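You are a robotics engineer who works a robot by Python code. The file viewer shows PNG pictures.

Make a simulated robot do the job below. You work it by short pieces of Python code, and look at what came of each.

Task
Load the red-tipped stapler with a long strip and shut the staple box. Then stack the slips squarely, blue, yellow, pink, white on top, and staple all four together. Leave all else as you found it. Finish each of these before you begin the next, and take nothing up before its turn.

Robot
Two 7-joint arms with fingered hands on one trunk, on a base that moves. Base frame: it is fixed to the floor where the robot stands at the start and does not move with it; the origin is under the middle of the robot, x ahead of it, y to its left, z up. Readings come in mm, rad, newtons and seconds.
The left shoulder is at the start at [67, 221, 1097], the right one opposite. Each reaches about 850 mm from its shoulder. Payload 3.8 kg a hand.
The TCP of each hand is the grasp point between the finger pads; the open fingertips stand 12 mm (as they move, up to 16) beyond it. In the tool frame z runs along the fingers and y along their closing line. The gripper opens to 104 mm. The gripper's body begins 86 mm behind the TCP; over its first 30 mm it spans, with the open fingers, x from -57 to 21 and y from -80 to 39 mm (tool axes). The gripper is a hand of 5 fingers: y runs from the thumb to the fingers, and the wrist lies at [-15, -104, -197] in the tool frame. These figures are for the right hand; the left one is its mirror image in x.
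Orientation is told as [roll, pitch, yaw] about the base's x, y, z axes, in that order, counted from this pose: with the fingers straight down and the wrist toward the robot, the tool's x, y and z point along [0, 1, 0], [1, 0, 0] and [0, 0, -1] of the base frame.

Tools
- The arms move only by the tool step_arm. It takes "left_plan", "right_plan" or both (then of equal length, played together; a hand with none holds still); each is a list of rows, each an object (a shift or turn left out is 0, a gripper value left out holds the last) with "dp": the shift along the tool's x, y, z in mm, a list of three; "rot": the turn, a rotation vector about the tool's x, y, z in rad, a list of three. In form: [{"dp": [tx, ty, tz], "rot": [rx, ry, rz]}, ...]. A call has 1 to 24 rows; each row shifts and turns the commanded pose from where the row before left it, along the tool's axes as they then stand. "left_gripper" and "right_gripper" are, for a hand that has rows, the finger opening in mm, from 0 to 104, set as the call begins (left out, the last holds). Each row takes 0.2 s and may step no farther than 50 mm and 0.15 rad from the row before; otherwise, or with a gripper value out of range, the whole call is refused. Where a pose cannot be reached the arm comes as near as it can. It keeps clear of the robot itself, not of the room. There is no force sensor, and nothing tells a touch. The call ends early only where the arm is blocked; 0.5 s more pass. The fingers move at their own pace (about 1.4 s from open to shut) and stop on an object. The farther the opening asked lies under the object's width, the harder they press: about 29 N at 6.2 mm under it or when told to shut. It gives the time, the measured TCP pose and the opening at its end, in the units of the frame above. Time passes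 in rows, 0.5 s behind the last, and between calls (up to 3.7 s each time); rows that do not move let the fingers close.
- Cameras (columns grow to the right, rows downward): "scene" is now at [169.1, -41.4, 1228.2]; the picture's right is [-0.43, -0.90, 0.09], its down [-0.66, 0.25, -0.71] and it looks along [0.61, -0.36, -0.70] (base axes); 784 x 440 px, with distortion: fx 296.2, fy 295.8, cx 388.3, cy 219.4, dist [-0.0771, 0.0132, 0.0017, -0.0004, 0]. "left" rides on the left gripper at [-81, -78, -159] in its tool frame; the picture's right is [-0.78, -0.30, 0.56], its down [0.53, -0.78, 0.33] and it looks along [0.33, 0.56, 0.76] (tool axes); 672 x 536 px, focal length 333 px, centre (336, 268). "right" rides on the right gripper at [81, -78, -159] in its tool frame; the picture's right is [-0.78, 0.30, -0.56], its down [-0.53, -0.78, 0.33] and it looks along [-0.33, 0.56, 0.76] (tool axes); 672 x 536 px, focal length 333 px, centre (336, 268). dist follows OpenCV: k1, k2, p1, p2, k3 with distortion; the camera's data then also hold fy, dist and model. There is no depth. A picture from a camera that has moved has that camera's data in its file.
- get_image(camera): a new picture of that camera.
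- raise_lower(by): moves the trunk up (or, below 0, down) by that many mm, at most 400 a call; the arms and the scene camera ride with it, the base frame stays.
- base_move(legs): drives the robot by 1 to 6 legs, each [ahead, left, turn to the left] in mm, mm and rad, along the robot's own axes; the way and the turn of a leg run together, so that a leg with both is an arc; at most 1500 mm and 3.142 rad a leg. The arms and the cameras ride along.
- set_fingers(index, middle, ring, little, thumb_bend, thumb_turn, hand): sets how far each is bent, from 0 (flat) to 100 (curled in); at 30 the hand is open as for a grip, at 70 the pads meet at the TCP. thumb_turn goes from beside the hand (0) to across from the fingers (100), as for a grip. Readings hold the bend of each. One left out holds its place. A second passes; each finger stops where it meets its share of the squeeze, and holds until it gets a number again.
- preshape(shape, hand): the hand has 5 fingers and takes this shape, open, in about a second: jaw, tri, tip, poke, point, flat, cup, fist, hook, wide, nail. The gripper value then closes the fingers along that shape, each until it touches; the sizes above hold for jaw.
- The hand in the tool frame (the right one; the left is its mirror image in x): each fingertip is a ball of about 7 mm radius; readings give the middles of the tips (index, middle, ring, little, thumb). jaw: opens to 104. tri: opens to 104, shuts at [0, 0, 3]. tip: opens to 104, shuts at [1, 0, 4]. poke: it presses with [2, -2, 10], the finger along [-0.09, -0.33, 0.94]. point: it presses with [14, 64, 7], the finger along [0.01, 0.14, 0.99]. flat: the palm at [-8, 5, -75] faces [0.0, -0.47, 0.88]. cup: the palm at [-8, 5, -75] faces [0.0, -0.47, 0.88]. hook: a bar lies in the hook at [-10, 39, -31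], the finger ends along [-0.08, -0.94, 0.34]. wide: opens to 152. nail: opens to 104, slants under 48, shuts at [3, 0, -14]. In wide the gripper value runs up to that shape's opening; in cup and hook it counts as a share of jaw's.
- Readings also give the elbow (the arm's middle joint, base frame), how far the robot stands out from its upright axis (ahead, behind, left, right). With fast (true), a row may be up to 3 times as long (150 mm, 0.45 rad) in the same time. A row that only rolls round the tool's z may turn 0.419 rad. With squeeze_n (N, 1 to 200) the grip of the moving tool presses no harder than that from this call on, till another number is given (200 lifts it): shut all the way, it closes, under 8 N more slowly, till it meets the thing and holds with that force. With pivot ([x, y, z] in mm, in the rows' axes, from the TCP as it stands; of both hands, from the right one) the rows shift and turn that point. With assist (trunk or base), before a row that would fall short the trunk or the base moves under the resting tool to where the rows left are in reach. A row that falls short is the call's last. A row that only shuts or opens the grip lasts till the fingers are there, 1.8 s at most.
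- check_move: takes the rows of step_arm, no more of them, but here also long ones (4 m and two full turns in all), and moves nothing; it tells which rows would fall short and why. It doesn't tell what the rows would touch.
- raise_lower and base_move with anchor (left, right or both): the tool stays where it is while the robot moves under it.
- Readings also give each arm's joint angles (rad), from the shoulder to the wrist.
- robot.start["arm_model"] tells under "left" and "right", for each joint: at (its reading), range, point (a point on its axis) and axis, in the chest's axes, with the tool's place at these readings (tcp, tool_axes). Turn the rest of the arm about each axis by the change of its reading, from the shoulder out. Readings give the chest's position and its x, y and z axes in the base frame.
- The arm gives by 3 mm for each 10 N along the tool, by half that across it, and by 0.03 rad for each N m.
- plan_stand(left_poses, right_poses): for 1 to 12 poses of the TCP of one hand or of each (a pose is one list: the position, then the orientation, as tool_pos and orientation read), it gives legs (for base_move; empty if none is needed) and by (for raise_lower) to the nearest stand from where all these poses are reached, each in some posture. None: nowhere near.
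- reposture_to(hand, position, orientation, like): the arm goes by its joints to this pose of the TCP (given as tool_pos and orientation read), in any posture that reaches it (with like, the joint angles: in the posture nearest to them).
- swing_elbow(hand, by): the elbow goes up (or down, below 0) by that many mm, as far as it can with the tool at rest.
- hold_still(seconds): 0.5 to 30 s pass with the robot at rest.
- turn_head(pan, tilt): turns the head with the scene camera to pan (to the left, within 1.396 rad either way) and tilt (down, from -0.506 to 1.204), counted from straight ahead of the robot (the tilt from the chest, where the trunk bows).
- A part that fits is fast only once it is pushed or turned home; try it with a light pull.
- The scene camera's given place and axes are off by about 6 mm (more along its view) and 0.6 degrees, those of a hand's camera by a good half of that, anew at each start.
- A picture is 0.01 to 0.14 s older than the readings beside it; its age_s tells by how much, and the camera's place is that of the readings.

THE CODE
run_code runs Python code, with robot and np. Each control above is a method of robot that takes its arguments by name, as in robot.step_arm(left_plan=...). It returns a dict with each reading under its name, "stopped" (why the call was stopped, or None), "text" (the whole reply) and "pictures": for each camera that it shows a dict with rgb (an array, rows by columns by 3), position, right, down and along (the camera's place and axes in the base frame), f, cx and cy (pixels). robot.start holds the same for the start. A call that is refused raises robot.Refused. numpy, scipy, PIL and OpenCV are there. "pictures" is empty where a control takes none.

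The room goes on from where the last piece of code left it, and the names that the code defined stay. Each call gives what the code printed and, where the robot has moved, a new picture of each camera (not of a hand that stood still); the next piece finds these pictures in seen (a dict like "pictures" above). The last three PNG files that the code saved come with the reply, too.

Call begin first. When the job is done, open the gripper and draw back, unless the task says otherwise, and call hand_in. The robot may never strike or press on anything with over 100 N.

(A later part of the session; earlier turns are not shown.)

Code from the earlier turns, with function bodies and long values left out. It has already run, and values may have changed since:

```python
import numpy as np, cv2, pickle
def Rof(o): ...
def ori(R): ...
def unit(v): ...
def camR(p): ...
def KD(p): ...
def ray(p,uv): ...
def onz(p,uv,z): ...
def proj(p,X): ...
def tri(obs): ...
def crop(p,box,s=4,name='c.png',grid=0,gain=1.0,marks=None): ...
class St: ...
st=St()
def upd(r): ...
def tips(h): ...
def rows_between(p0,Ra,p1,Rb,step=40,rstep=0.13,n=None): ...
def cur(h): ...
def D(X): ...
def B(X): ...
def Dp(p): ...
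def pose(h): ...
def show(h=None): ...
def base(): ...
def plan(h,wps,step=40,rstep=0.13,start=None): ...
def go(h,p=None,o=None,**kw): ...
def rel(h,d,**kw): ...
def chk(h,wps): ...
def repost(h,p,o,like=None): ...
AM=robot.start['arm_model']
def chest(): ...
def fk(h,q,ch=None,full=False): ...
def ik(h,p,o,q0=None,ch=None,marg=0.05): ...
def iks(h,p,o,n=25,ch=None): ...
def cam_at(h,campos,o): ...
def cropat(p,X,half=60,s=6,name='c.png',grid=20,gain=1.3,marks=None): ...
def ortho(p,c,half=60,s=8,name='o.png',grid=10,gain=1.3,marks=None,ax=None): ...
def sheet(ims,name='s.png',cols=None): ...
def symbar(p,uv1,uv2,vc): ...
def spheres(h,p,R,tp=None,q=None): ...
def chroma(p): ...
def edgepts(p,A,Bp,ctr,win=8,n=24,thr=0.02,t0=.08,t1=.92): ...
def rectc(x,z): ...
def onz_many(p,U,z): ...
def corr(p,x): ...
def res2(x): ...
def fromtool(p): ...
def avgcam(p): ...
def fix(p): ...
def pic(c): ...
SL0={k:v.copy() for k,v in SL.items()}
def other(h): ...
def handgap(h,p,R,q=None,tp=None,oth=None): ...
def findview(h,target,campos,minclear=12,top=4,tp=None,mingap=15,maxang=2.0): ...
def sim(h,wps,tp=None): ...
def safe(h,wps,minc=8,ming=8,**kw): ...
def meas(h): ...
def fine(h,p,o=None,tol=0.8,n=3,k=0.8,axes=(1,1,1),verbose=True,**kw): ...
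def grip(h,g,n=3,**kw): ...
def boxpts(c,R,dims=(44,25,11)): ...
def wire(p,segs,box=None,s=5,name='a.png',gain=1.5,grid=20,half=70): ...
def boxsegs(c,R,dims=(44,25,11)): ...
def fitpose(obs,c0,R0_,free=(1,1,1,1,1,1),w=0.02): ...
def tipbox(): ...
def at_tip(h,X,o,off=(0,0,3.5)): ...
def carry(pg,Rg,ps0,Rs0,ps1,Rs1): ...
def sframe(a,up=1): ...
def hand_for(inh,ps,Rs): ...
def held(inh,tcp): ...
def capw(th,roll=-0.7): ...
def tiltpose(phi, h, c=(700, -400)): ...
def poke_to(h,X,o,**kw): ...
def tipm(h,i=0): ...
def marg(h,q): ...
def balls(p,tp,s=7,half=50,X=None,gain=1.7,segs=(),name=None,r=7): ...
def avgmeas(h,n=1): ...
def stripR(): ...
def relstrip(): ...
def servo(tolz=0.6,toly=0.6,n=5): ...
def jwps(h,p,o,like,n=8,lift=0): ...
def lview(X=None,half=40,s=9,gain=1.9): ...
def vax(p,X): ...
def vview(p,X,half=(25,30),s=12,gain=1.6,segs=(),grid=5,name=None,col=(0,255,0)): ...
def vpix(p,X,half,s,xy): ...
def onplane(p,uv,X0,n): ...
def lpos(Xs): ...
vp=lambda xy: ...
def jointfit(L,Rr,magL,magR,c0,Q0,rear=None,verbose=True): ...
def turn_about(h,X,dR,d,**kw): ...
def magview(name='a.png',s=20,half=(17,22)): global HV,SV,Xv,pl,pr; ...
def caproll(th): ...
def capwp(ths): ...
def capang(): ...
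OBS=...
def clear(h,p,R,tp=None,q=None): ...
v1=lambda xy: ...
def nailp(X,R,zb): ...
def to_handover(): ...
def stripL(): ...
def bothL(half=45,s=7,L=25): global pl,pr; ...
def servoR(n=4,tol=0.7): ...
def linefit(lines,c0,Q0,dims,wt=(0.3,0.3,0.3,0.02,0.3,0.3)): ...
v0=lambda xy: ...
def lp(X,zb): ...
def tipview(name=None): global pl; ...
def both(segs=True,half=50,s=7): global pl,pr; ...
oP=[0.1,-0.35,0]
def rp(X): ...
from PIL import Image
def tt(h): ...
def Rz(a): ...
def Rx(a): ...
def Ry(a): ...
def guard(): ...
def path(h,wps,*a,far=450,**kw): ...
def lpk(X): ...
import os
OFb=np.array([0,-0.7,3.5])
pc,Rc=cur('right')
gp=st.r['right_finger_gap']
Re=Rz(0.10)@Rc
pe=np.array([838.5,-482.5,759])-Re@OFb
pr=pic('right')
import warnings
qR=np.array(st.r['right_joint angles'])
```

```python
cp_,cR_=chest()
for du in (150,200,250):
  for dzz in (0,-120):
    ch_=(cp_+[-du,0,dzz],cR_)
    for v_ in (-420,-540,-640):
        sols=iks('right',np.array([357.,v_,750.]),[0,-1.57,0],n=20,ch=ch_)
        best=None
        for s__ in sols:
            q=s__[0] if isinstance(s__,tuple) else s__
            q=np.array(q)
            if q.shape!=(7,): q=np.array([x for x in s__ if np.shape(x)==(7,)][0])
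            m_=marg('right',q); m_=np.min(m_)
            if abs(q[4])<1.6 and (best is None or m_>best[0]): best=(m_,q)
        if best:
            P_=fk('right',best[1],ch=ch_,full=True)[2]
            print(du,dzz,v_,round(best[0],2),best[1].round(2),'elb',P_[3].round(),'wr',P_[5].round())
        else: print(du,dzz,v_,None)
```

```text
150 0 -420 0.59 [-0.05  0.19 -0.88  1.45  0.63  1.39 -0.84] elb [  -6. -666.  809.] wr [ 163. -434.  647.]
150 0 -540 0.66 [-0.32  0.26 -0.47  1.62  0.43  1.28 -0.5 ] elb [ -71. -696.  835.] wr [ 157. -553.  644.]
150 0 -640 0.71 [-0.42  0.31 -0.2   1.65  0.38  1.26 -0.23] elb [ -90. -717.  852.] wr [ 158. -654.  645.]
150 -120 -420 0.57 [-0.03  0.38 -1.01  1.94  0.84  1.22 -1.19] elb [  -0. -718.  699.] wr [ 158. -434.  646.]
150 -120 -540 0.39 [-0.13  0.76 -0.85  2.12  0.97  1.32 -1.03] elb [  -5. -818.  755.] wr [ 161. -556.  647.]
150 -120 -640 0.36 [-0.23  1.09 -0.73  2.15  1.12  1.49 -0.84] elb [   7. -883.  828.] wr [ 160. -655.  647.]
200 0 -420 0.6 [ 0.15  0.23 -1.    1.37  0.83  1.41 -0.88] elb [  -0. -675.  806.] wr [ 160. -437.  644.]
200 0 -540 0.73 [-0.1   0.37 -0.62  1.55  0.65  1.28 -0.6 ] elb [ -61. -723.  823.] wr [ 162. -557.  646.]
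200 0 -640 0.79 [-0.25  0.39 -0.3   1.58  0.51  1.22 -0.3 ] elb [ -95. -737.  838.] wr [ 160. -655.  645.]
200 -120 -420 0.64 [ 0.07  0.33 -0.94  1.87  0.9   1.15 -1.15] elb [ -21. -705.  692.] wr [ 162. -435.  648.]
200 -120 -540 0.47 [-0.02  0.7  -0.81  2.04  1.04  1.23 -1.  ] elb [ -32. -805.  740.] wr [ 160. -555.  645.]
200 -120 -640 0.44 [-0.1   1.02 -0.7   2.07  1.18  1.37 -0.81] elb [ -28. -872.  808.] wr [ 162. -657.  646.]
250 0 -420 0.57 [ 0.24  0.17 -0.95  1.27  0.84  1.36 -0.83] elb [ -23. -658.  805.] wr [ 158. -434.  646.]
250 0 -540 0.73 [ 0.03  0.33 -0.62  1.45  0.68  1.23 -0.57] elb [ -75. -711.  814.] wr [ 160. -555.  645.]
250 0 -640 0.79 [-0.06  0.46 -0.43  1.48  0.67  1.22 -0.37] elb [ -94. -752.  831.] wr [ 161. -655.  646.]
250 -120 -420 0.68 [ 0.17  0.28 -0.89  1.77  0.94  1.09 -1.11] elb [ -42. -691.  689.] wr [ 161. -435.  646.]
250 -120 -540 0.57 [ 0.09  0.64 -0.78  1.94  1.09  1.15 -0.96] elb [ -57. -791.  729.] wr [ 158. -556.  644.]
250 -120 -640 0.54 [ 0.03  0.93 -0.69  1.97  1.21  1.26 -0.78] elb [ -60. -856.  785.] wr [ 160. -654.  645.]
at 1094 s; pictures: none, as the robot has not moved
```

```python
upd(robot.preshape(shape='poke',hand='right'))
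def fitslip(p,x0,z=749.5,n=3,win=(8,4,2.5),verbose=True,edges=(0,1,2,3),**kw):
    x=np.array(list(x0[:3])+[91,65],float)
    from scipy.optimize import least_squares
    for it in range(n):
        C=rectc(x,z); ctr=np.r_[x[:2],z]; data=[]
        for e in edges:
            pts=edgepts(p,C[e],C[(e+1)%4],ctr,win=win[min(it,len(win)-1)],**kw)
            data.append((e,pts))
        if it==0 and verbose: print([(e,np.shape(q_)) for e,q_ in data])
    return data
pr=pic('right')
d_=fitslip(pr,SL0['blue']); print(SL0); print(d_[0][1][:3] if len(d_[0][1]) else None); print(rectc(list(SL0['blue'][:3])+[91,65],750))
go('right',rp([688,-780,775]),oP,step=25)
fine('right',rp([688,-780,761]),oP,tol=0.8,n=2)
for i in range(3):
    rel('right',[0,0,-2.7],step=2.7); print(tips('right')[0], tt('right')[0], st.r['right_bend'][0])
```

```text
[(0, (11, 2)), (1, (15, 2)), (2, (24, 2)), (3, (24, 2))]
{'yellow': array([ 489.74 , -358.773,    0.065,   91.673,   65.413]), 'white': array([ 591.148, -225.384,   -0.056,   91.228,   64.964]), 'pink': array([510.914, -58.287,  -0.075,  91.006,  64.801]), 'blue': array([ 688.047, -779.91 ,   -0.089,   91.401,   65.228])}
[[287.991 362.129]
 [290.353 363.569]
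 [292.653 365.097]]
[[ 736.263 -751.595  750.   ]
 [ 730.469 -816.337  750.   ]
 [ 639.831 -808.224  750.   ]
 [ 645.626 -743.483  750.   ]]
right at [ 688.1 -785.1  775.2] err [ 0.6 -1.8 -1.9] [-0.005 -0.004  0.001] gap 0.0
right fine [ 686.7 -783.1  764. ] err [-0.9  0.1  1. ] [-0.004 -0.004  0.   ] it 2 cmd [ 687.5 -781.2  765. ]
right at [ 687.1 -782.3  760.9] err [-0.5 -1.2 -1.4] [-0.005 -0.004  0.001] gap 0.0
[ 689.641 -780.278  757.988] [1.7 1.4 3.8] 71.0
right at [ 688.1 -783.1  759.3] err [ 0.6 -1.9 -0.3] [-0.005 -0.006  0.001] gap 0.0
[ 690.682 -781.005  756.393] [1.7 1.4 3.8] 71.0
right at [ 688.9 -783.6  759.1] err [ 1.4 -2.5  2.2] [-0.006 -0.01  -0.001] gap 0.0
[ 689.12  -780.886  756.779] [ 2.5 -0.6  2.5] 72.0
at 1101 s; pictures: scene, right
```

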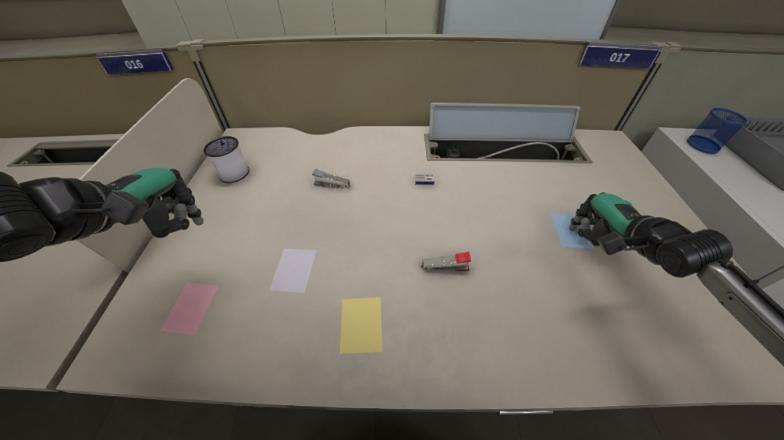

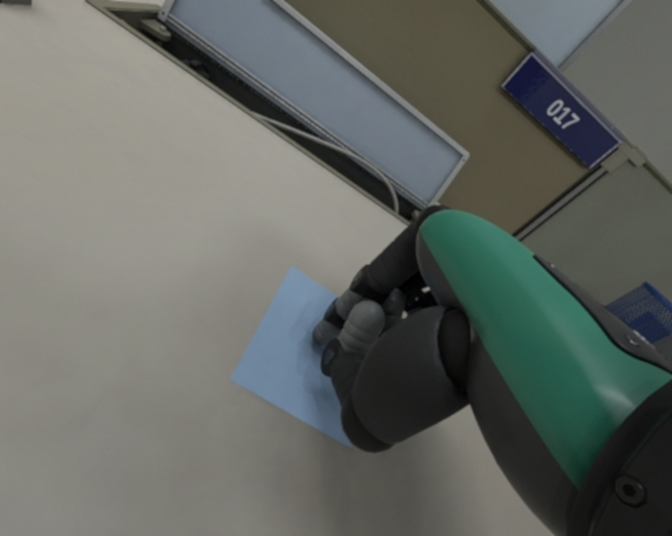

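```python
rel('right',[-40,0,0],step=8); print(tips('right')[0], tt('right')[0], st.r['right_bend'][0])
pr=pic('right'); ortho(pr,(660,-780,749.5),half=70,s=6,name='o2.png')
```

```text
right at [ 648.2 -781.7  758.9] err [ 0.7 -0.6  2. ] [-0.003 -0.014  0.001] gap 0.0
[ 643.552 -779.407  757.142] [ 2.3 -5.   0.2] 73.0
at 1103 s; pictures: scene, right, o2.png
```

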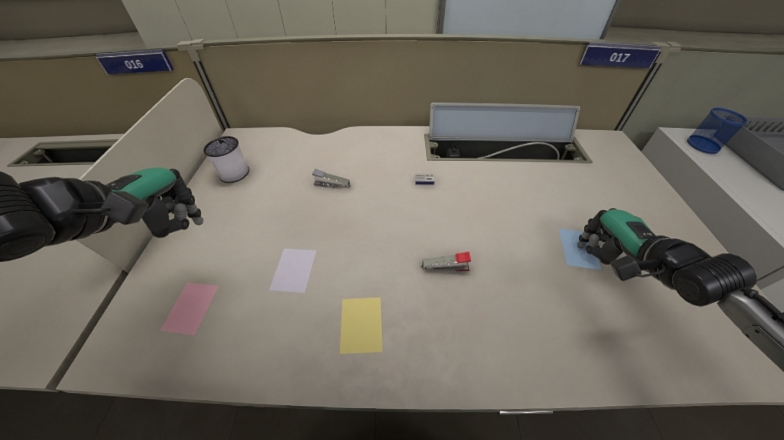

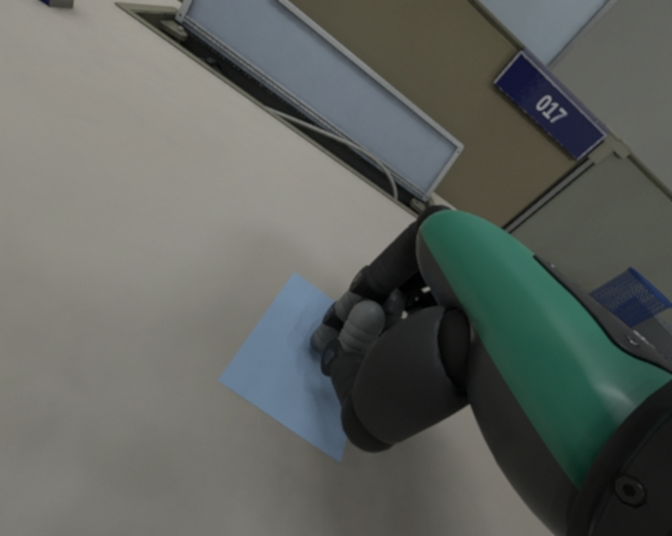

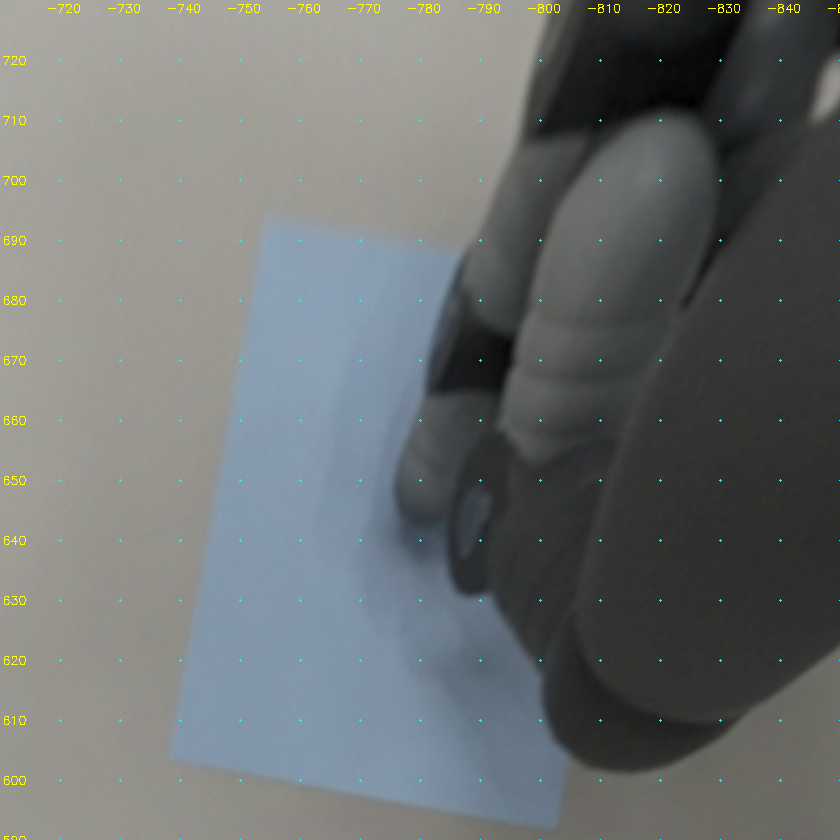

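```python
rel('right',[0,0,20],step=7)
print(st.r['right_bend'])
b_=st.r['right_bend']
upd(robot.set_fingers(index=69,middle=69,ring=100,little=100,hand='right'))
print(st.r['right_bend'], tt('right'))
from scipy.optimize import least_squares
def fitslip(ps_,x0,z=749.5,win=(8,4,2.5),verbose=True,edges=(0,1,2,3),free=False,**kw):
    if isinstance(ps_,dict): ps_=[ps_]
    x=np.array(list(x0[:3])+[91.2,65.0],float)
    for wn in win:
        data=[]
        C=rectc(x,z); ctr=np.r_[x[:2],z]
        for p in ps_:
            for e in edges:
                pts=edgepts(p,C[e],C[(e+1)%4],ctr,win=wn,**kw)
                if len(pts): data+=[(e,onz(p,q_,z)[:2]) for q_ in pts]
        E=np.array([d[0] for d in data]); P=np.array([d[1] for d in data])
        def res(y):
            yy=np.r_[y,x[len(y):]]
            C=rectc(yy,z)[:,:2]; A_=C[E]; d=C[(E+1)%4]-A_; d/=np.linalg.norm(d,axis=1)[:,None]
            return (P-A_)[:,0]*d[:,1]-(P-A_)[:,1]*d[:,0]
        s_=least_squares(res,x[:5 if free else 3],loss='cauchy',f_scale=0.4)
        x[:len(s_.x)]=s_.x
    r_=res(s_.x)
    if verbose: print('fit',x.round(3),'n/edge',[(int((E==e).sum()),int(((E==e)&(np.abs(r_)<0.8)).sum()),round(float(np.median(r_[E==e])),2) if (E==e).any() else None) for e in range(4)])
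    return x
pr=pic('right'); xb=fitslip(pr,[643,-778,-0.178])
```

```text
right at [ 648.2 -782.4  775.9] err [ 0.7 -1.3 -1. ] [-0.006 -0.005 -0.001] gap 0.0
[71.0, 93.0, 95.0, 96.0, 100.0, 100.0]
[71.0, 90.0, 98.0, 98.0, 100.0, 100.0] [[  2.2  -0.3   3.2]
 [ -9.5  -2.4 -42. ]
 [-24.5  -9.  -59.8]
 [-37.1  -9.3 -65.1]
 [  6.2  -2.9 -40.8]]
Traceback (most recent call last):
  File "code241", line 27, in <module>
    pr=pic('right'); xb=fitslip(pr,[643,-778,-0.178])
                        ~~~~~~~^^^^^^^^^^^^^^^^^^^^^^
  File "code241", line 22, in fitslip
    s_=least_squares(res,x[:5 if free else 3],loss='cauchy',f_scale=0.4)
  File "code241", line 20, in res
    C=rectc(yy,z)[:,:2]; A_=C[E]; d=C[(E+1)%4]-A_; d/=np.linalg.norm(d,axis=1)[:,None]
                            ~^^^
IndexError: arrays used as indices must be of integer (or boolean) type
at 1105 s; pictures: scene, right
```

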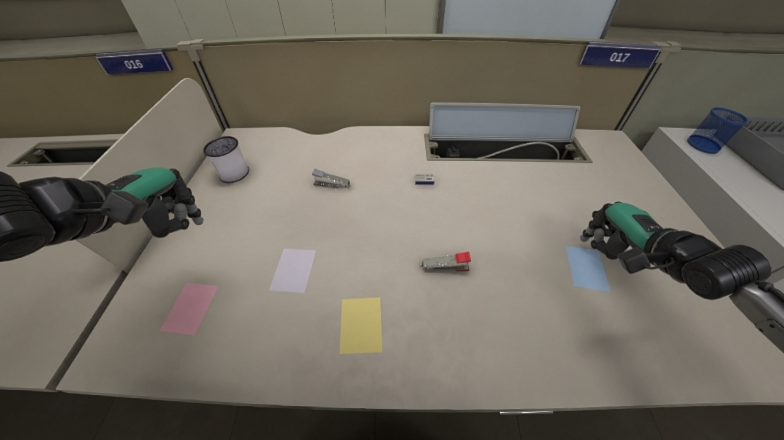

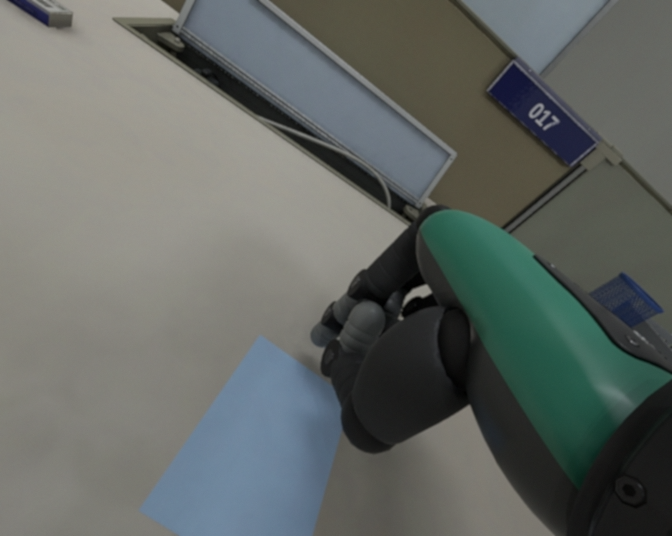

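```python
psn=pic('scene')
ortho(pr,(610,-780,749.5),half=80,s=5,name='o1.png')
ortho(psn,(610,-780,749.5),half=80,s=5,name='o2.png')
```

```text
at 1105 s; pictures: o1.png, o2.png
```

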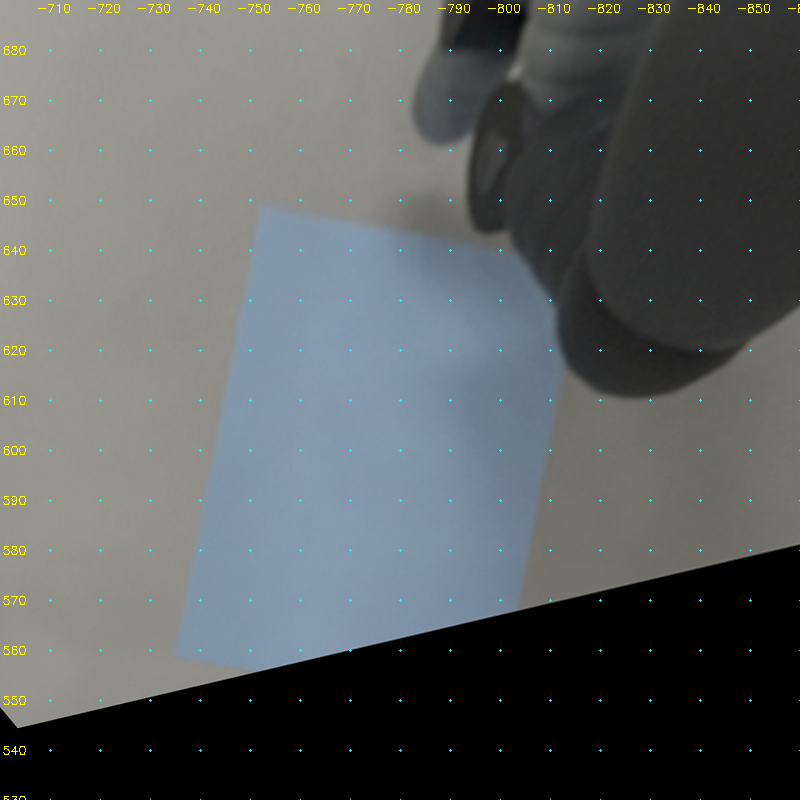

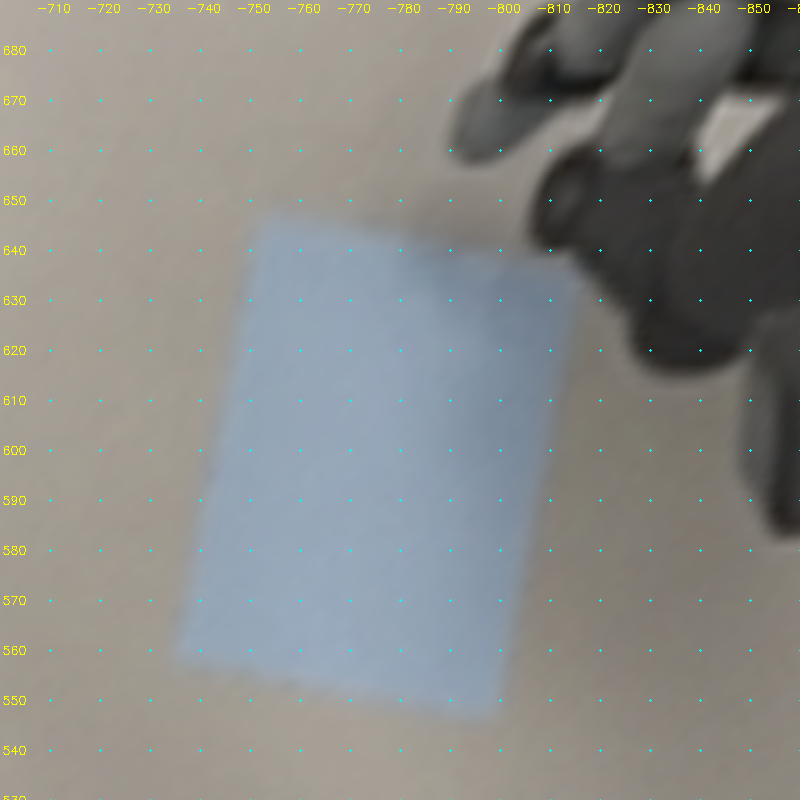

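```python
xb=fitslip([pr,psn],[597,-775.5,-0.18])
rel('right',[-20,0,40],step=15)
upd(robot.set_fingers(thumb_bend=40,thumb_turn=10,hand='right'))
upd(robot.set_fingers(index=66,middle=66,ring=100,little=100,hand='right'))
print(st.r['right_bend'], tt('right'))
pr=pic('right'); xb=fitslip([pr],xb)
```

```text
fit [ 596.824 -775.397   -0.19    91.2     65.   ] n/edge [(37, 16, -0.21), (35, 35, -0.16), (24, 24, -0.09), (48, 48, -0.21)]
right at [ 626.7 -783.3  815.3] err [-0.9 -2.2 -1.6] [-0.005 -0.007  0.002] gap 29.5
[66.0, 83.0, 100.0, 100.0, 50.0, 89.0] [[  6.7  12.7   4.4]
 [ -8.3  -0.5 -28.7]
 [-25.1  -9.5 -63.3]
 [-36.7 -11.  -66.9]
 [ 19.1 -13.1 -19.7]]
fit [ 597.046 -775.778   -0.19    91.2     65.   ] n/edge [(10, 10, -0.23), (20, 20, -0.28), (17, 17, -0.11), (24, 24, -0.19)]
at 1109 s; pictures: scene, right
```

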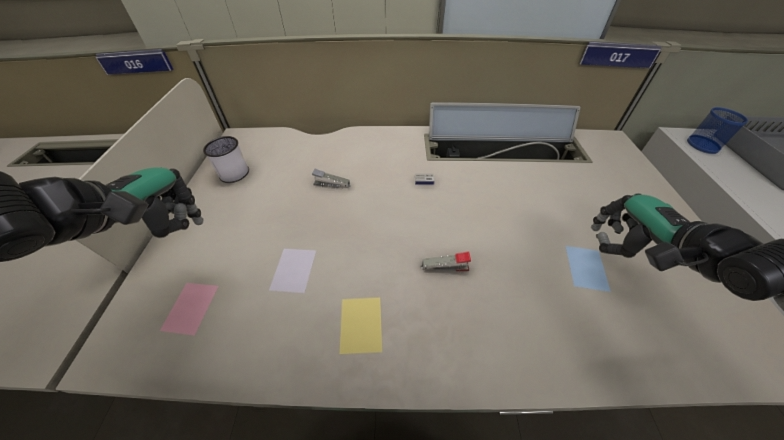

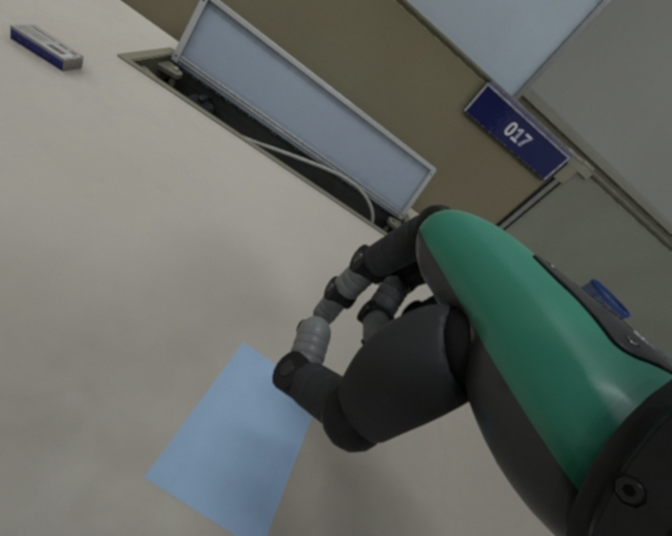

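```python
upd(robot.preshape(shape='jaw',hand='right'))
grip('right',60,n=3,squeeze_n=200)
upd(robot.set_fingers(index=62,middle=62,ring=100,little=100,thumb_bend=10,thumb_turn=0,hand='right'))
upd(robot.hold_still(seconds=1.0))
print(st.r['right_bend'], tt('right'))
```

```text
right gap 58.7 idx [5.5, 36.5, 4.3] thumb [-0.7, -36.3, 3.4] pos [ 626.8 -783.5  814.9]
[62.0, 62.0, 91.0, 87.0, 10.0, 43.0] [[  5.8  16.8   4.1]
 [-11.2  17.9   4.3]
 [-23.  -21.2 -44.8]
 [-33.  -20.8 -39.4]
 [ 81.6 -66.3 -38. ]]
at 1114 s; pictures: scene, right
```

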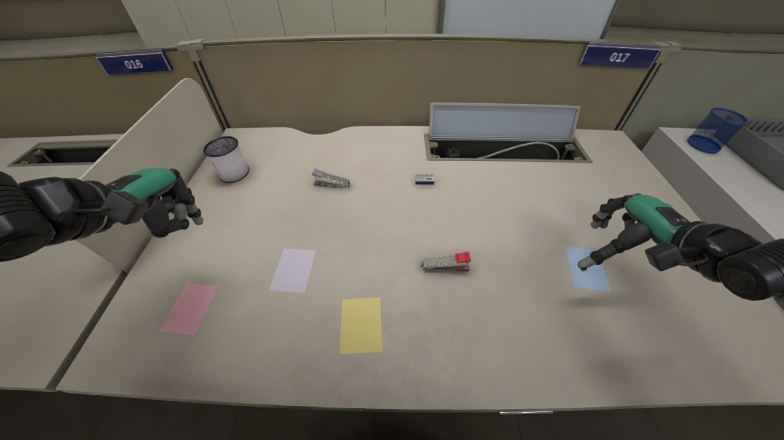

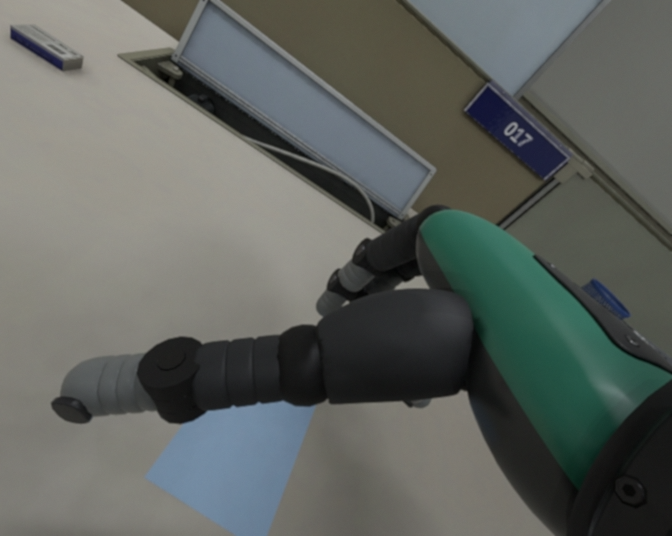

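```python
upd(robot.hold_still(seconds=2.0))
print(st.r['right_bend'], tt('right'))
upd(robot.set_fingers(index=55,middle=55,thumb_bend=30,hand='right'))
upd(robot.hold_still(seconds=1.0))
print(st.r['right_bend'], tt('right'))
```

```text
[62.0, 62.0, 100.0, 98.0, 0.0, 3.0] [[  5.8  16.8   4.1]
 [-11.2  17.9   4.3]
 [-24.9  -8.1 -63.4]
 [-34.8 -12.2 -63.6]
 [106.9 -43.6 -88. ]]
[55.0, 55.0, 100.0, 100.0, 30.0, 1.0] [[  6.2  25.8   3.8]
 [-10.3  27.5   4.3]
 [-24.9  -8.1 -63.4]
 [-35.6 -10.6 -67.1]
 [108.7 -28.  -79.4]]
at 1118 s; pictures: scene, right
```

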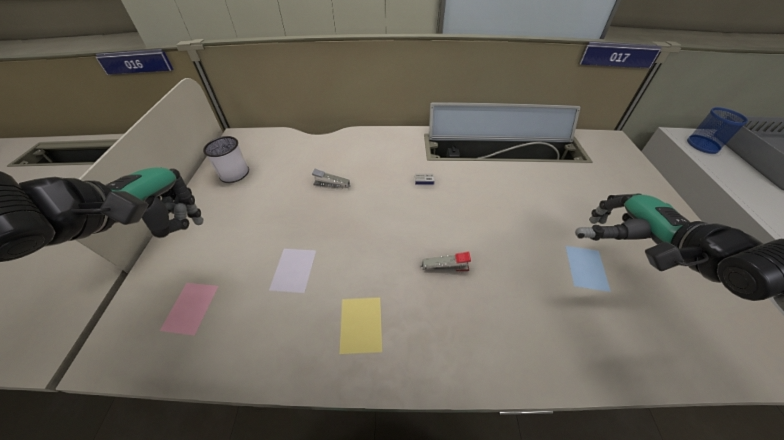

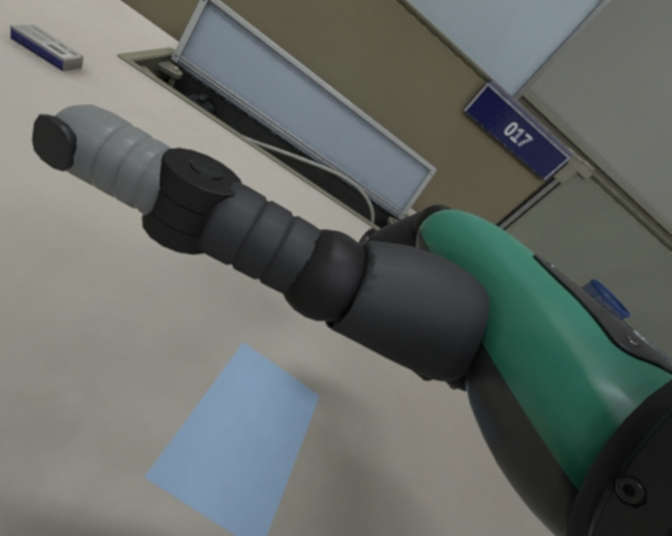

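```python
TIP2={'right':np.array([-2,26.6,4.0]),'left':np.array([2,26.6,4.0])}
def f2(h,X,yaw,pit=-0.45):
    R_=Rz(yaw)@Rof([0,pit,0]); return np.array(X,float)-R_@TIP2[h], ori(R_)
go('right',*f2('right',[597,-775.6,780],-0.19),step=20)
fine('right',*f2('right',[597,-775.6,761],-0.19),tol=0.8,n=2)
for i in range(3):
    rel('right',[0,0,-2.2],step=2.2); print(tips('right')[:2].round(1).tolist(), st.r['right_bend'][:2])
pr=pic('right'); xb=fitslip([pr],xb)
```

```text
right at [ 573.1 -770.8  770.1] err [ 1.  -2.  -1.9] [-0.003 -0.004 -0.004] gap 128.4
right fine [ 571.6 -770.1  753. ] err [-0.6 -1.3 -0. ] [-0.002 -0.001 -0.002] it 2 cmd [ 570.2 -768.1  754.3]
right at [ 570.4 -769.8  749.2] err [ 0.2 -1.7 -2.9] [-0.003 -0.001 -0.001] gap 128.3
[[596.0, -768.4, 757.0], [594.6, -784.9, 757.4]] [55.0, 55.0]
right at [ 570.7 -769.7  749.3] err [ 0.5 -1.7 -0.6] [-0.004 -0.004 -0.002] gap 128.3
[[596.3, -768.4, 757.2], [594.6, -785.4, 757.9]] [55.0, 55.0]
right at [ 570.7 -769.5  749. ] err [ 0.5 -1.5  1.3] [-0.006 -0.01  -0.004] gap 128.4
[[596.7, -768.6, 757.0], [594.8, -785.6, 758.0]] [55.0, 54.0]
Traceback (most recent call last):
  File "code246", line 8, in <module>
    pr=pic('right'); xb=fitslip([pr],xb)
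                        ~~~~~~~^^^^^^^^^
  File "code241", line 22, in fitslip
    s_=least_squares(res,x[:5 if free else 3],loss='cauchy',f_scale=0.4)
  File "code241", line 20, in res
    C=rectc(yy,z)[:,:2]; A_=C[E]; d=C[(E+1)%4]-A_; d/=np.linalg.norm(d,axis=1)[:,None]
                            ~^^^
IndexError: arrays used as indices must be of integer (or boolean) type
at 1123 s; pictures: scene, right
```

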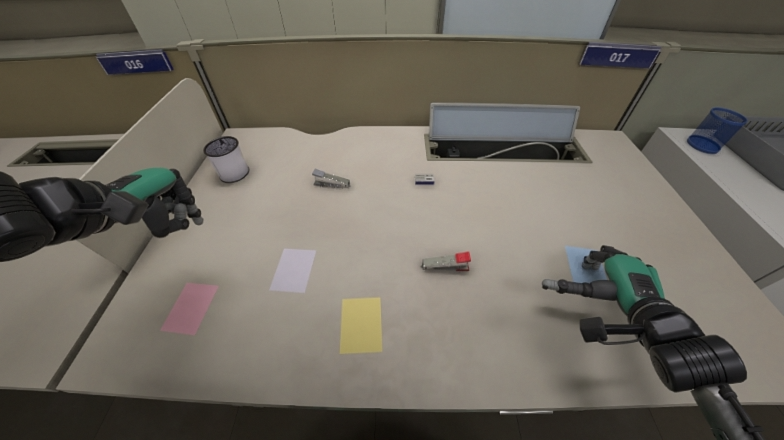

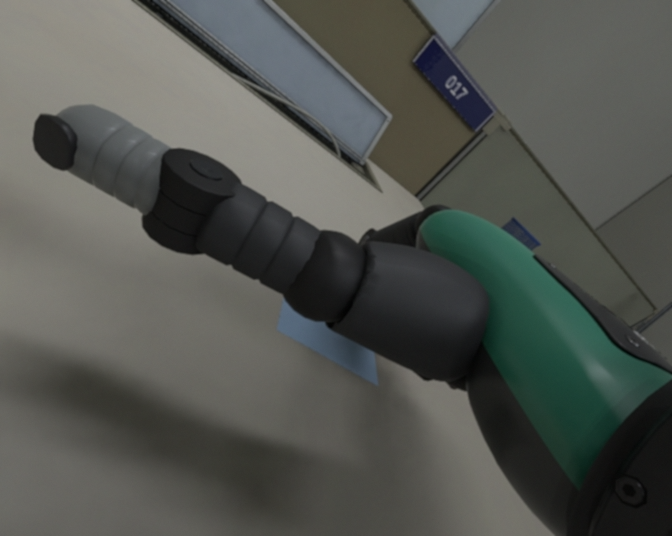

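```python
def drag2(h,dxy,dyaw,step=8,dz=0,n=None):
    pc,Rc=cur(h); X_=pc+Rc@TIP2[h]
    n=n or int(np.ceil(max(np.linalg.norm(dxy)/step,abs(dyaw)/0.05,1)))
    wps=[]
    for i in range(1,n+1):
        t=i/n; R_=Rz(dyaw*t)@Rc
        wps.append((X_+t*np.r_[dxy,dz]-R_@TIP2[h],ori(R_)))
    path(h,wps)
    print(tips(h)[:2].round(1).tolist(), st.r[h+'_bend'][:2])
drag2('right',[-70,0],0.19)
ims=[]
def snap(c,half=70,s=3,cam='scene'):
    p=pic(cam); ortho(p,c,half=half,s=s,name='tmp.png',grid=20); ims.append(np.array(Image.open('tmp.png').convert('RGB'))); os.remove('tmp.png'); return p
c_=(520,-775,749.5)
snap(c_)
upd(robot.hold_still(seconds=1.0)); snap(c_)
for i in range(4):
    rel('right',[0,0,1.5],step=1.5); print(tips('right')[:2].round(1).tolist()); snap(c_)
Image.fromarray(np.vstack([np.hstack(ims[:3]),np.hstack(ims[3:6])])).save('s.png')
```

```text
right at [ 500.3 -773.7  751.8] err [ 0.9 -0.8  4.1] [-0.008 -0.013  0.004] gap 128.4
[[525.6, -767.6, 759.8], [524.1, -782.8, 760.0]] [55.0, 56.0]
right at [ 500.  -774.1  752.1] err [ 0.6 -1.2  2.9] [-0.008 -0.012  0.003] gap 128.4
[[525.4, -768.1, 760.1], [522.8, -783.8, 759.5]]
right at [ 500.3 -774.6  751.7] err [ 0.9 -1.7  1. ] [-0.009 -0.008  0.002] gap 128.4
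[[525.7, -768.6, 759.6], [522.4, -783.4, 758.2]]
right at [ 500.7 -774.4  752.3] err [ 1.3 -1.5  0.1] [-0.007 -0.005  0.002] gap 128.4
[[526.1, -768.4, 760.1], [521.0, -784.7, 757.9]]
right at [ 499.1 -774.   753. ] err [-0.3 -1.2 -0.7] [-0.007 -0.002  0.001] gap 128.4
[[524.5, -768.1, 760.8], [517.6, -783.6, 758.4]]
at 1128 s; pictures: scene, right, s.png
```

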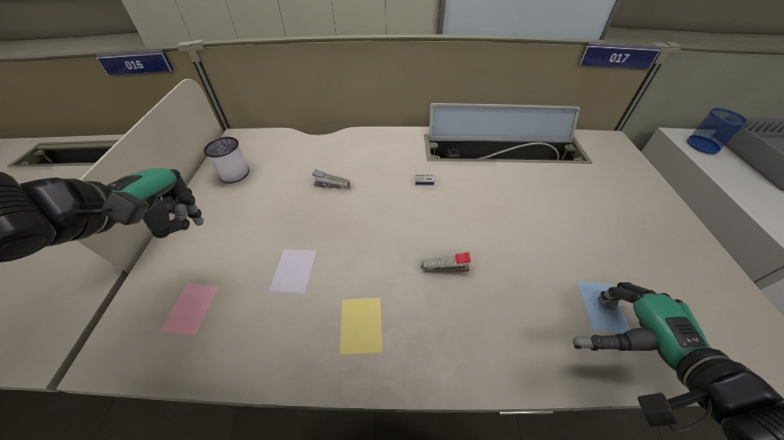

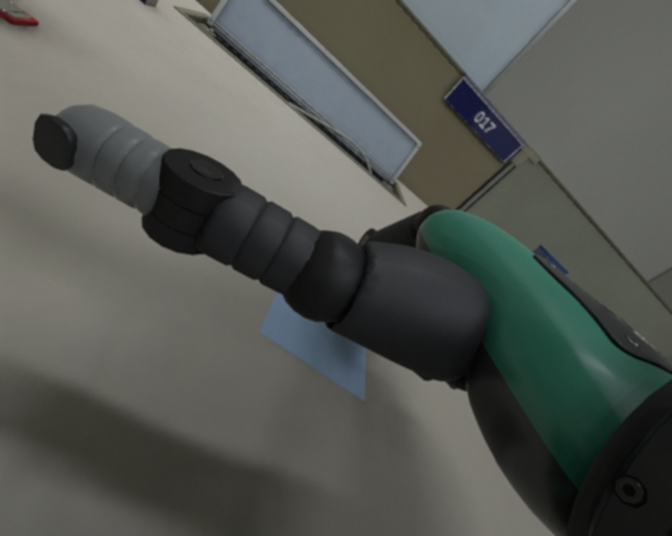

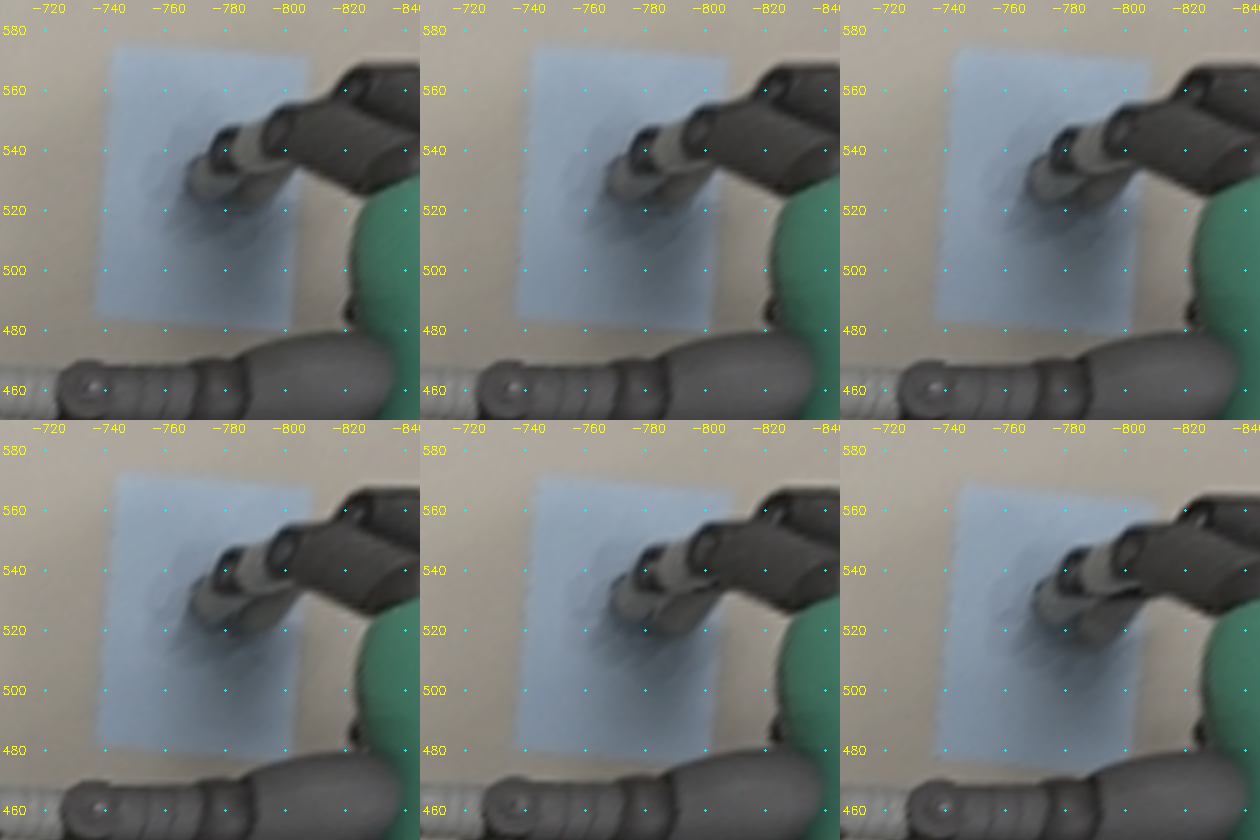

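```python
ims=[]
for i in range(5):
    rel('right',[0,0,1.5],step=1.5); print(tips('right')[:2].round(1).tolist(), tt('right')[:2].tolist(), st.r['right_bend'][:2]); snap(c_)
rel('right',[0,0,15],step=5); print(tt('right')[:2].tolist()); psn=snap(c_)
Image.fromarray(np.vstack([np.hstack(ims[:3]),np.hstack(ims[3:6])])).save('s.png')
```

```text
right at [ 499.2 -774.1  753.7] err [-0.2 -1.2 -1.5] [-0.004 -0.001 -0.001] gap 128.4
[[524.7, -768.2, 761.5], [516.9, -783.8, 758.3]] [[5.9, 26.3, 4.1], [-9.7, 17.9, 3.6]] [55.0, 62.0]
right at [ 498.6 -775.7  755.8] err [-0.8 -2.8 -0.9] [-0.004 -0.001 -0.001] gap 128.4
[[524.1, -769.8, 763.6], [516.3, -785.4, 760.4]] [[5.9, 26.3, 4.1], [-9.7, 17.9, 3.6]] [55.0, 62.0]
right at [ 498.8 -775.   756.7] err [-0.6 -2.1 -1.5] [-0.004 -0.001 -0.001] gap 128.4
[[524.3, -769.1, 764.5], [516.5, -784.7, 761.3]] [[5.9, 26.3, 4.1], [-9.7, 17.9, 3.6]] [55.0, 62.0]
right at [ 498.5 -774.1  758.2] err [-0.9 -1.2 -1.5] [-0.004 -0.001 -0.001] gap 128.4
[[523.9, -768.2, 766.0], [516.1, -783.8, 762.8]] [[5.9, 26.3, 4.1], [-9.7, 17.9, 3.6]] [55.0, 62.0]
right at [ 499.4 -774.9  759.4] err [ 0.  -2.  -1.8] [-0.003 -0.001 -0.   ] gap 128.4
[[524.8, -768.9, 767.2], [517.1, -784.5, 764.0]] [[5.9, 26.3, 4.1], [-9.7, 17.9, 3.6]] [55.0, 62.0]
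right at [ 498.9 -774.2  775.3] err [-0.4 -1.3 -0.9] [-0.004 -0.001 -0.001] gap 128.4
[[5.9, 26.3, 4.1], [-9.7, 17.9, 3.6]]
at 1132 s; pictures: scene, right, s.png
```

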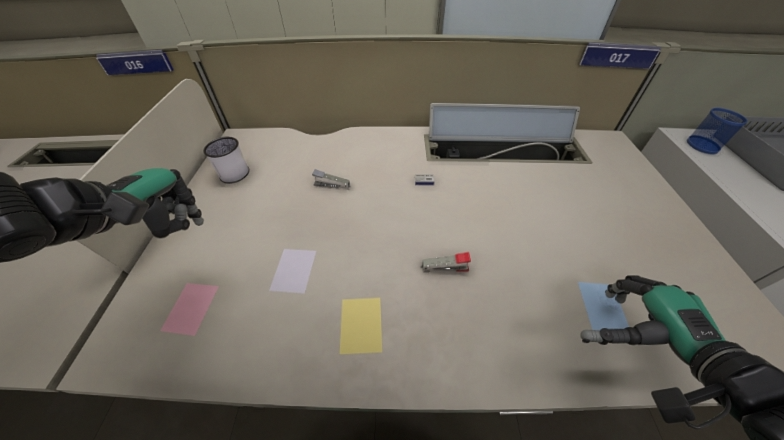

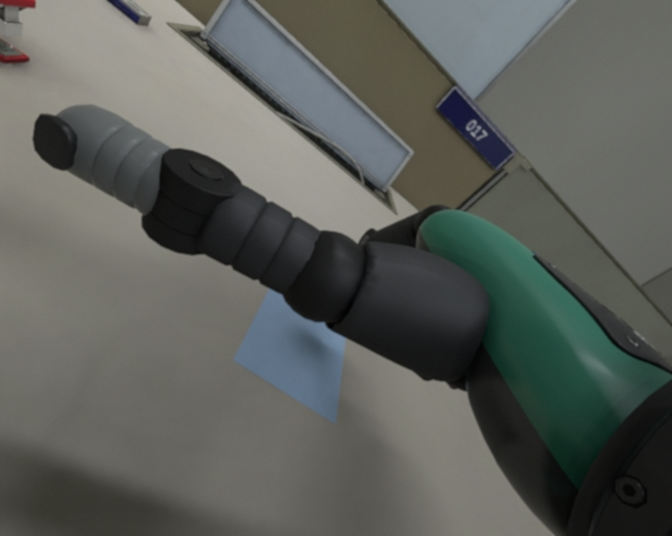

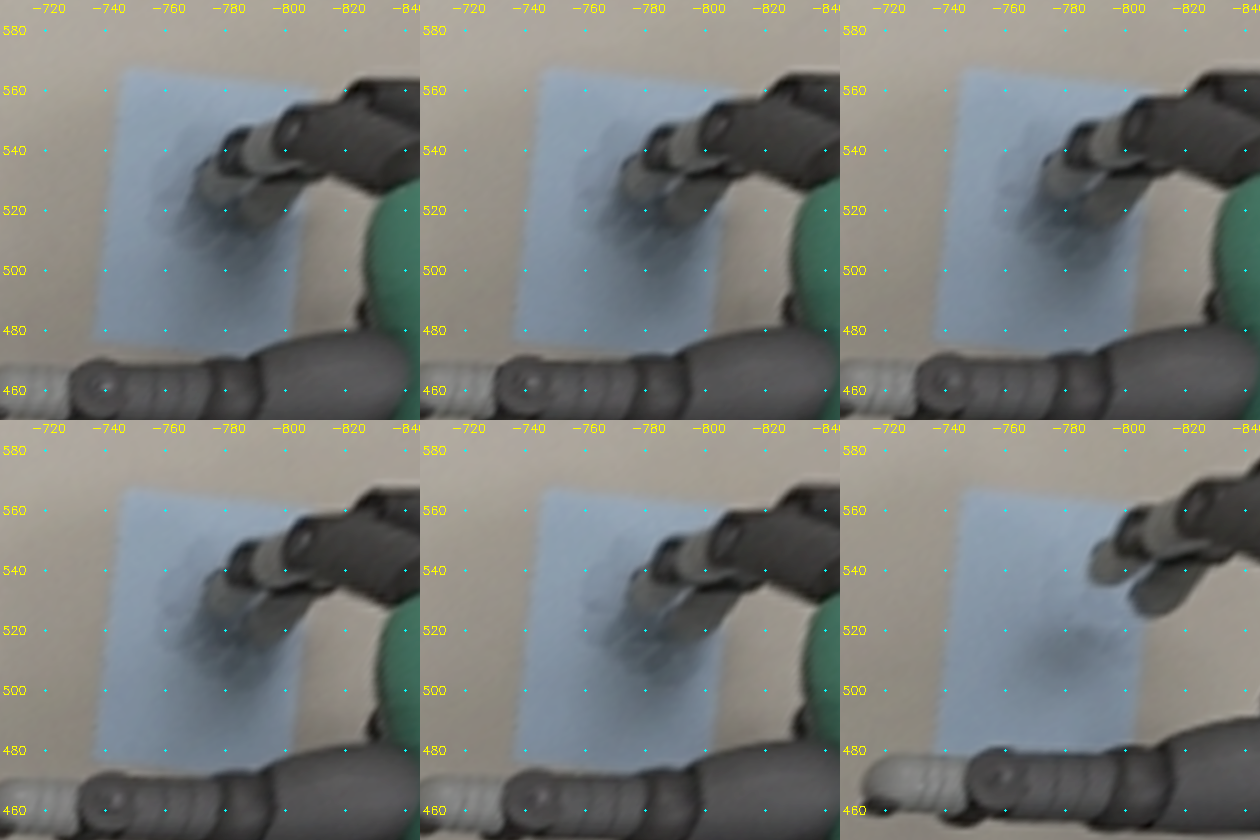

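```python
rel('right',[30,0,70],step=25)
upd(robot.turn_head(pan=1.39,tilt=0.9)); pa=pic('scene')
upd(robot.turn_head(pan=-1.39,tilt=0.9)); pb_=pic('scene')
upd(robot.turn_head(pan=0,tilt=0.85))
Image.fromarray(np.vstack([pa['rgb'],pb_['rgb']])).save('s.png')
```

```text
right at [ 526.7 -774.3  835.2] err [ -2.7  -1.5 -11. ] [-0.004  0.003  0.   ] gap 128.4
at 1139 s; pictures: scene, right, s.png
```

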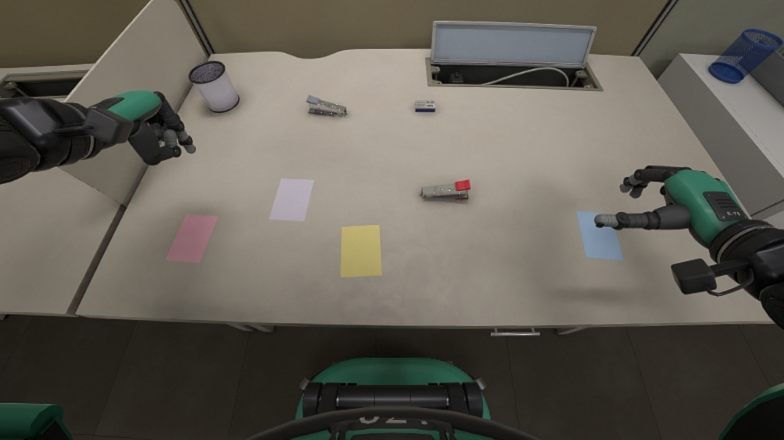

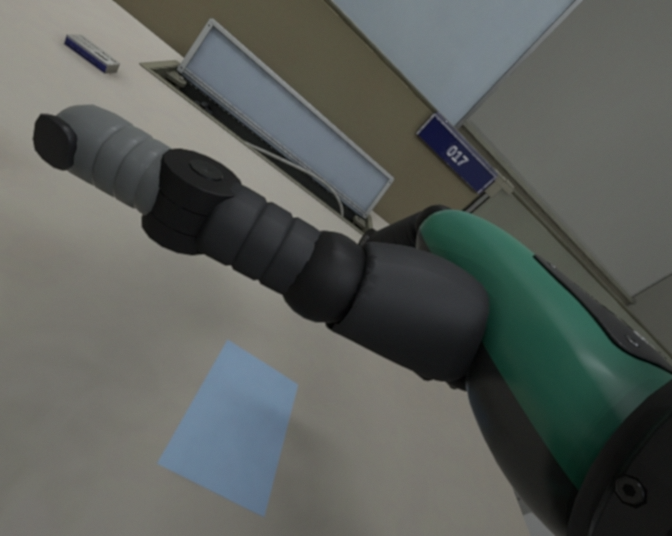

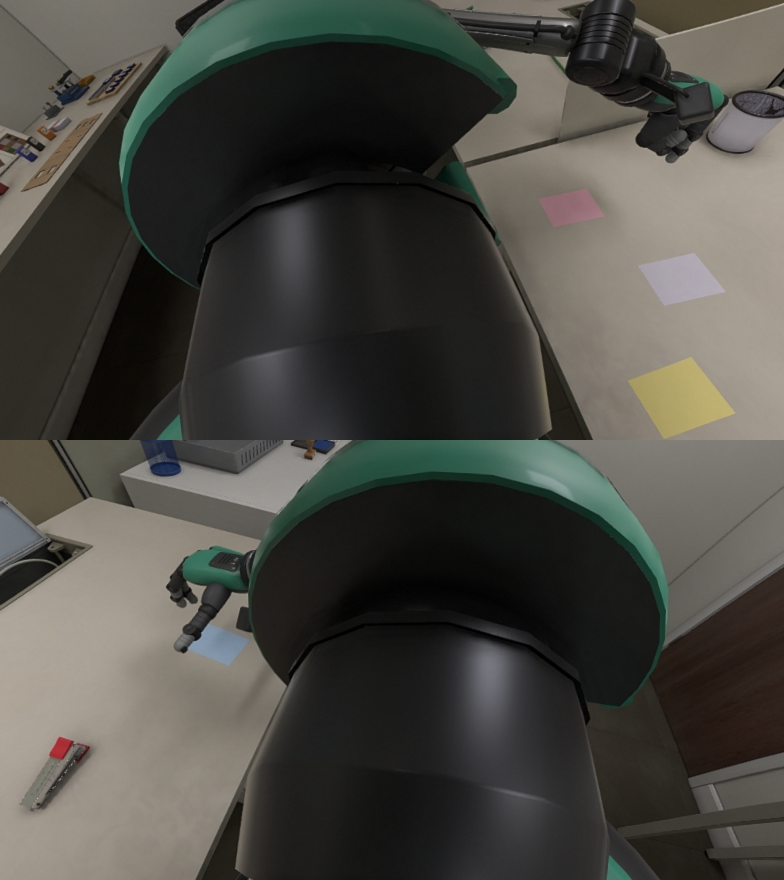

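```python
for z in (750,900):
    print(z,[onz(pa,uv,z).round() for uv in [(165,48),(80,150),(0,255)]])
print('floor',[onz(pa,uv,0).round() for uv in [(130,245),(45,435)]])
print('right floor',[onz(pb_,uv,0).round() for uv in [(655,245),(690,335),(735,435)]])
for z in (0,300,450,700): print('rails',z,[onz(pb_,uv,z).round() for uv in [(625,397),(780,365),(715,415),(780,410)]])
upd(robot.turn_head(pan=1.39,tilt=0.35)); pa=pic('scene')
upd(robot.turn_head(pan=-1.39,tilt=0.35)); pb_=pic('scene')
upd(robot.turn_head(pan=0,tilt=0.75))
Image.fromarray(np.vstack([pa['rgb'],pb_['rgb']])).save('s.png'); show()
```

```text
750 [array([-985., 1856.,  750.]), array([-1021.,   815.,   750.]), array([-1024.,   294.,   750.])]
900 [array([-590., 1143.,  900.]), array([-615.,  441.,  900.]), array([-617.,   90.,  900.])]
floor [array([-1607.,   973.,     0.]), array([-1651.,   -84.,     0.])]
right floor [array([-1549., -1799.,     0.]), array([-1541., -1211.,     0.]), array([-1572.,  -769.,     0.])]
rails 0 [array([-1016.,  -823.,     0.]), array([-2112., -1175.,     0.]), array([-1502.,  -833.,     0.]), array([-1927.,  -931.,     0.])]
rails 300 [array([-708., -740.,  300.]), array([-1533., -1005.,   300.]), array([-1074.,  -748.,   300.]), array([-1394.,  -822.,   300.])]
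rails 450 [array([-555., -699.,  450.]), array([-1243.,  -920.,   450.]), array([-860., -705.,  450.]), array([-1127.,  -767.,   450.])]
rails 700 [array([-298., -630.,  700.]), array([-761., -779.,  700.]), array([-503., -634.,  700.]), array([-683., -676.,  700.])]
left [599.  -99.2 880.6] [-0.089 -0.206 -0.009] gap 0.0 poke q [ 1.8   1.73 -1.75  2.36  0.89 -0.77  0.91] elb [ 178.  102. 1087.]
right [ 526.1 -774.4  834.9] [-0.003 -0.45   0.001] gap 128.4 fingers q [-0.94  0.72  0.78  2.52  0.54 -0.51  0.5 ] elb [  19. -843.  990.]
at 1146 s; pictures: scene, s.png
```

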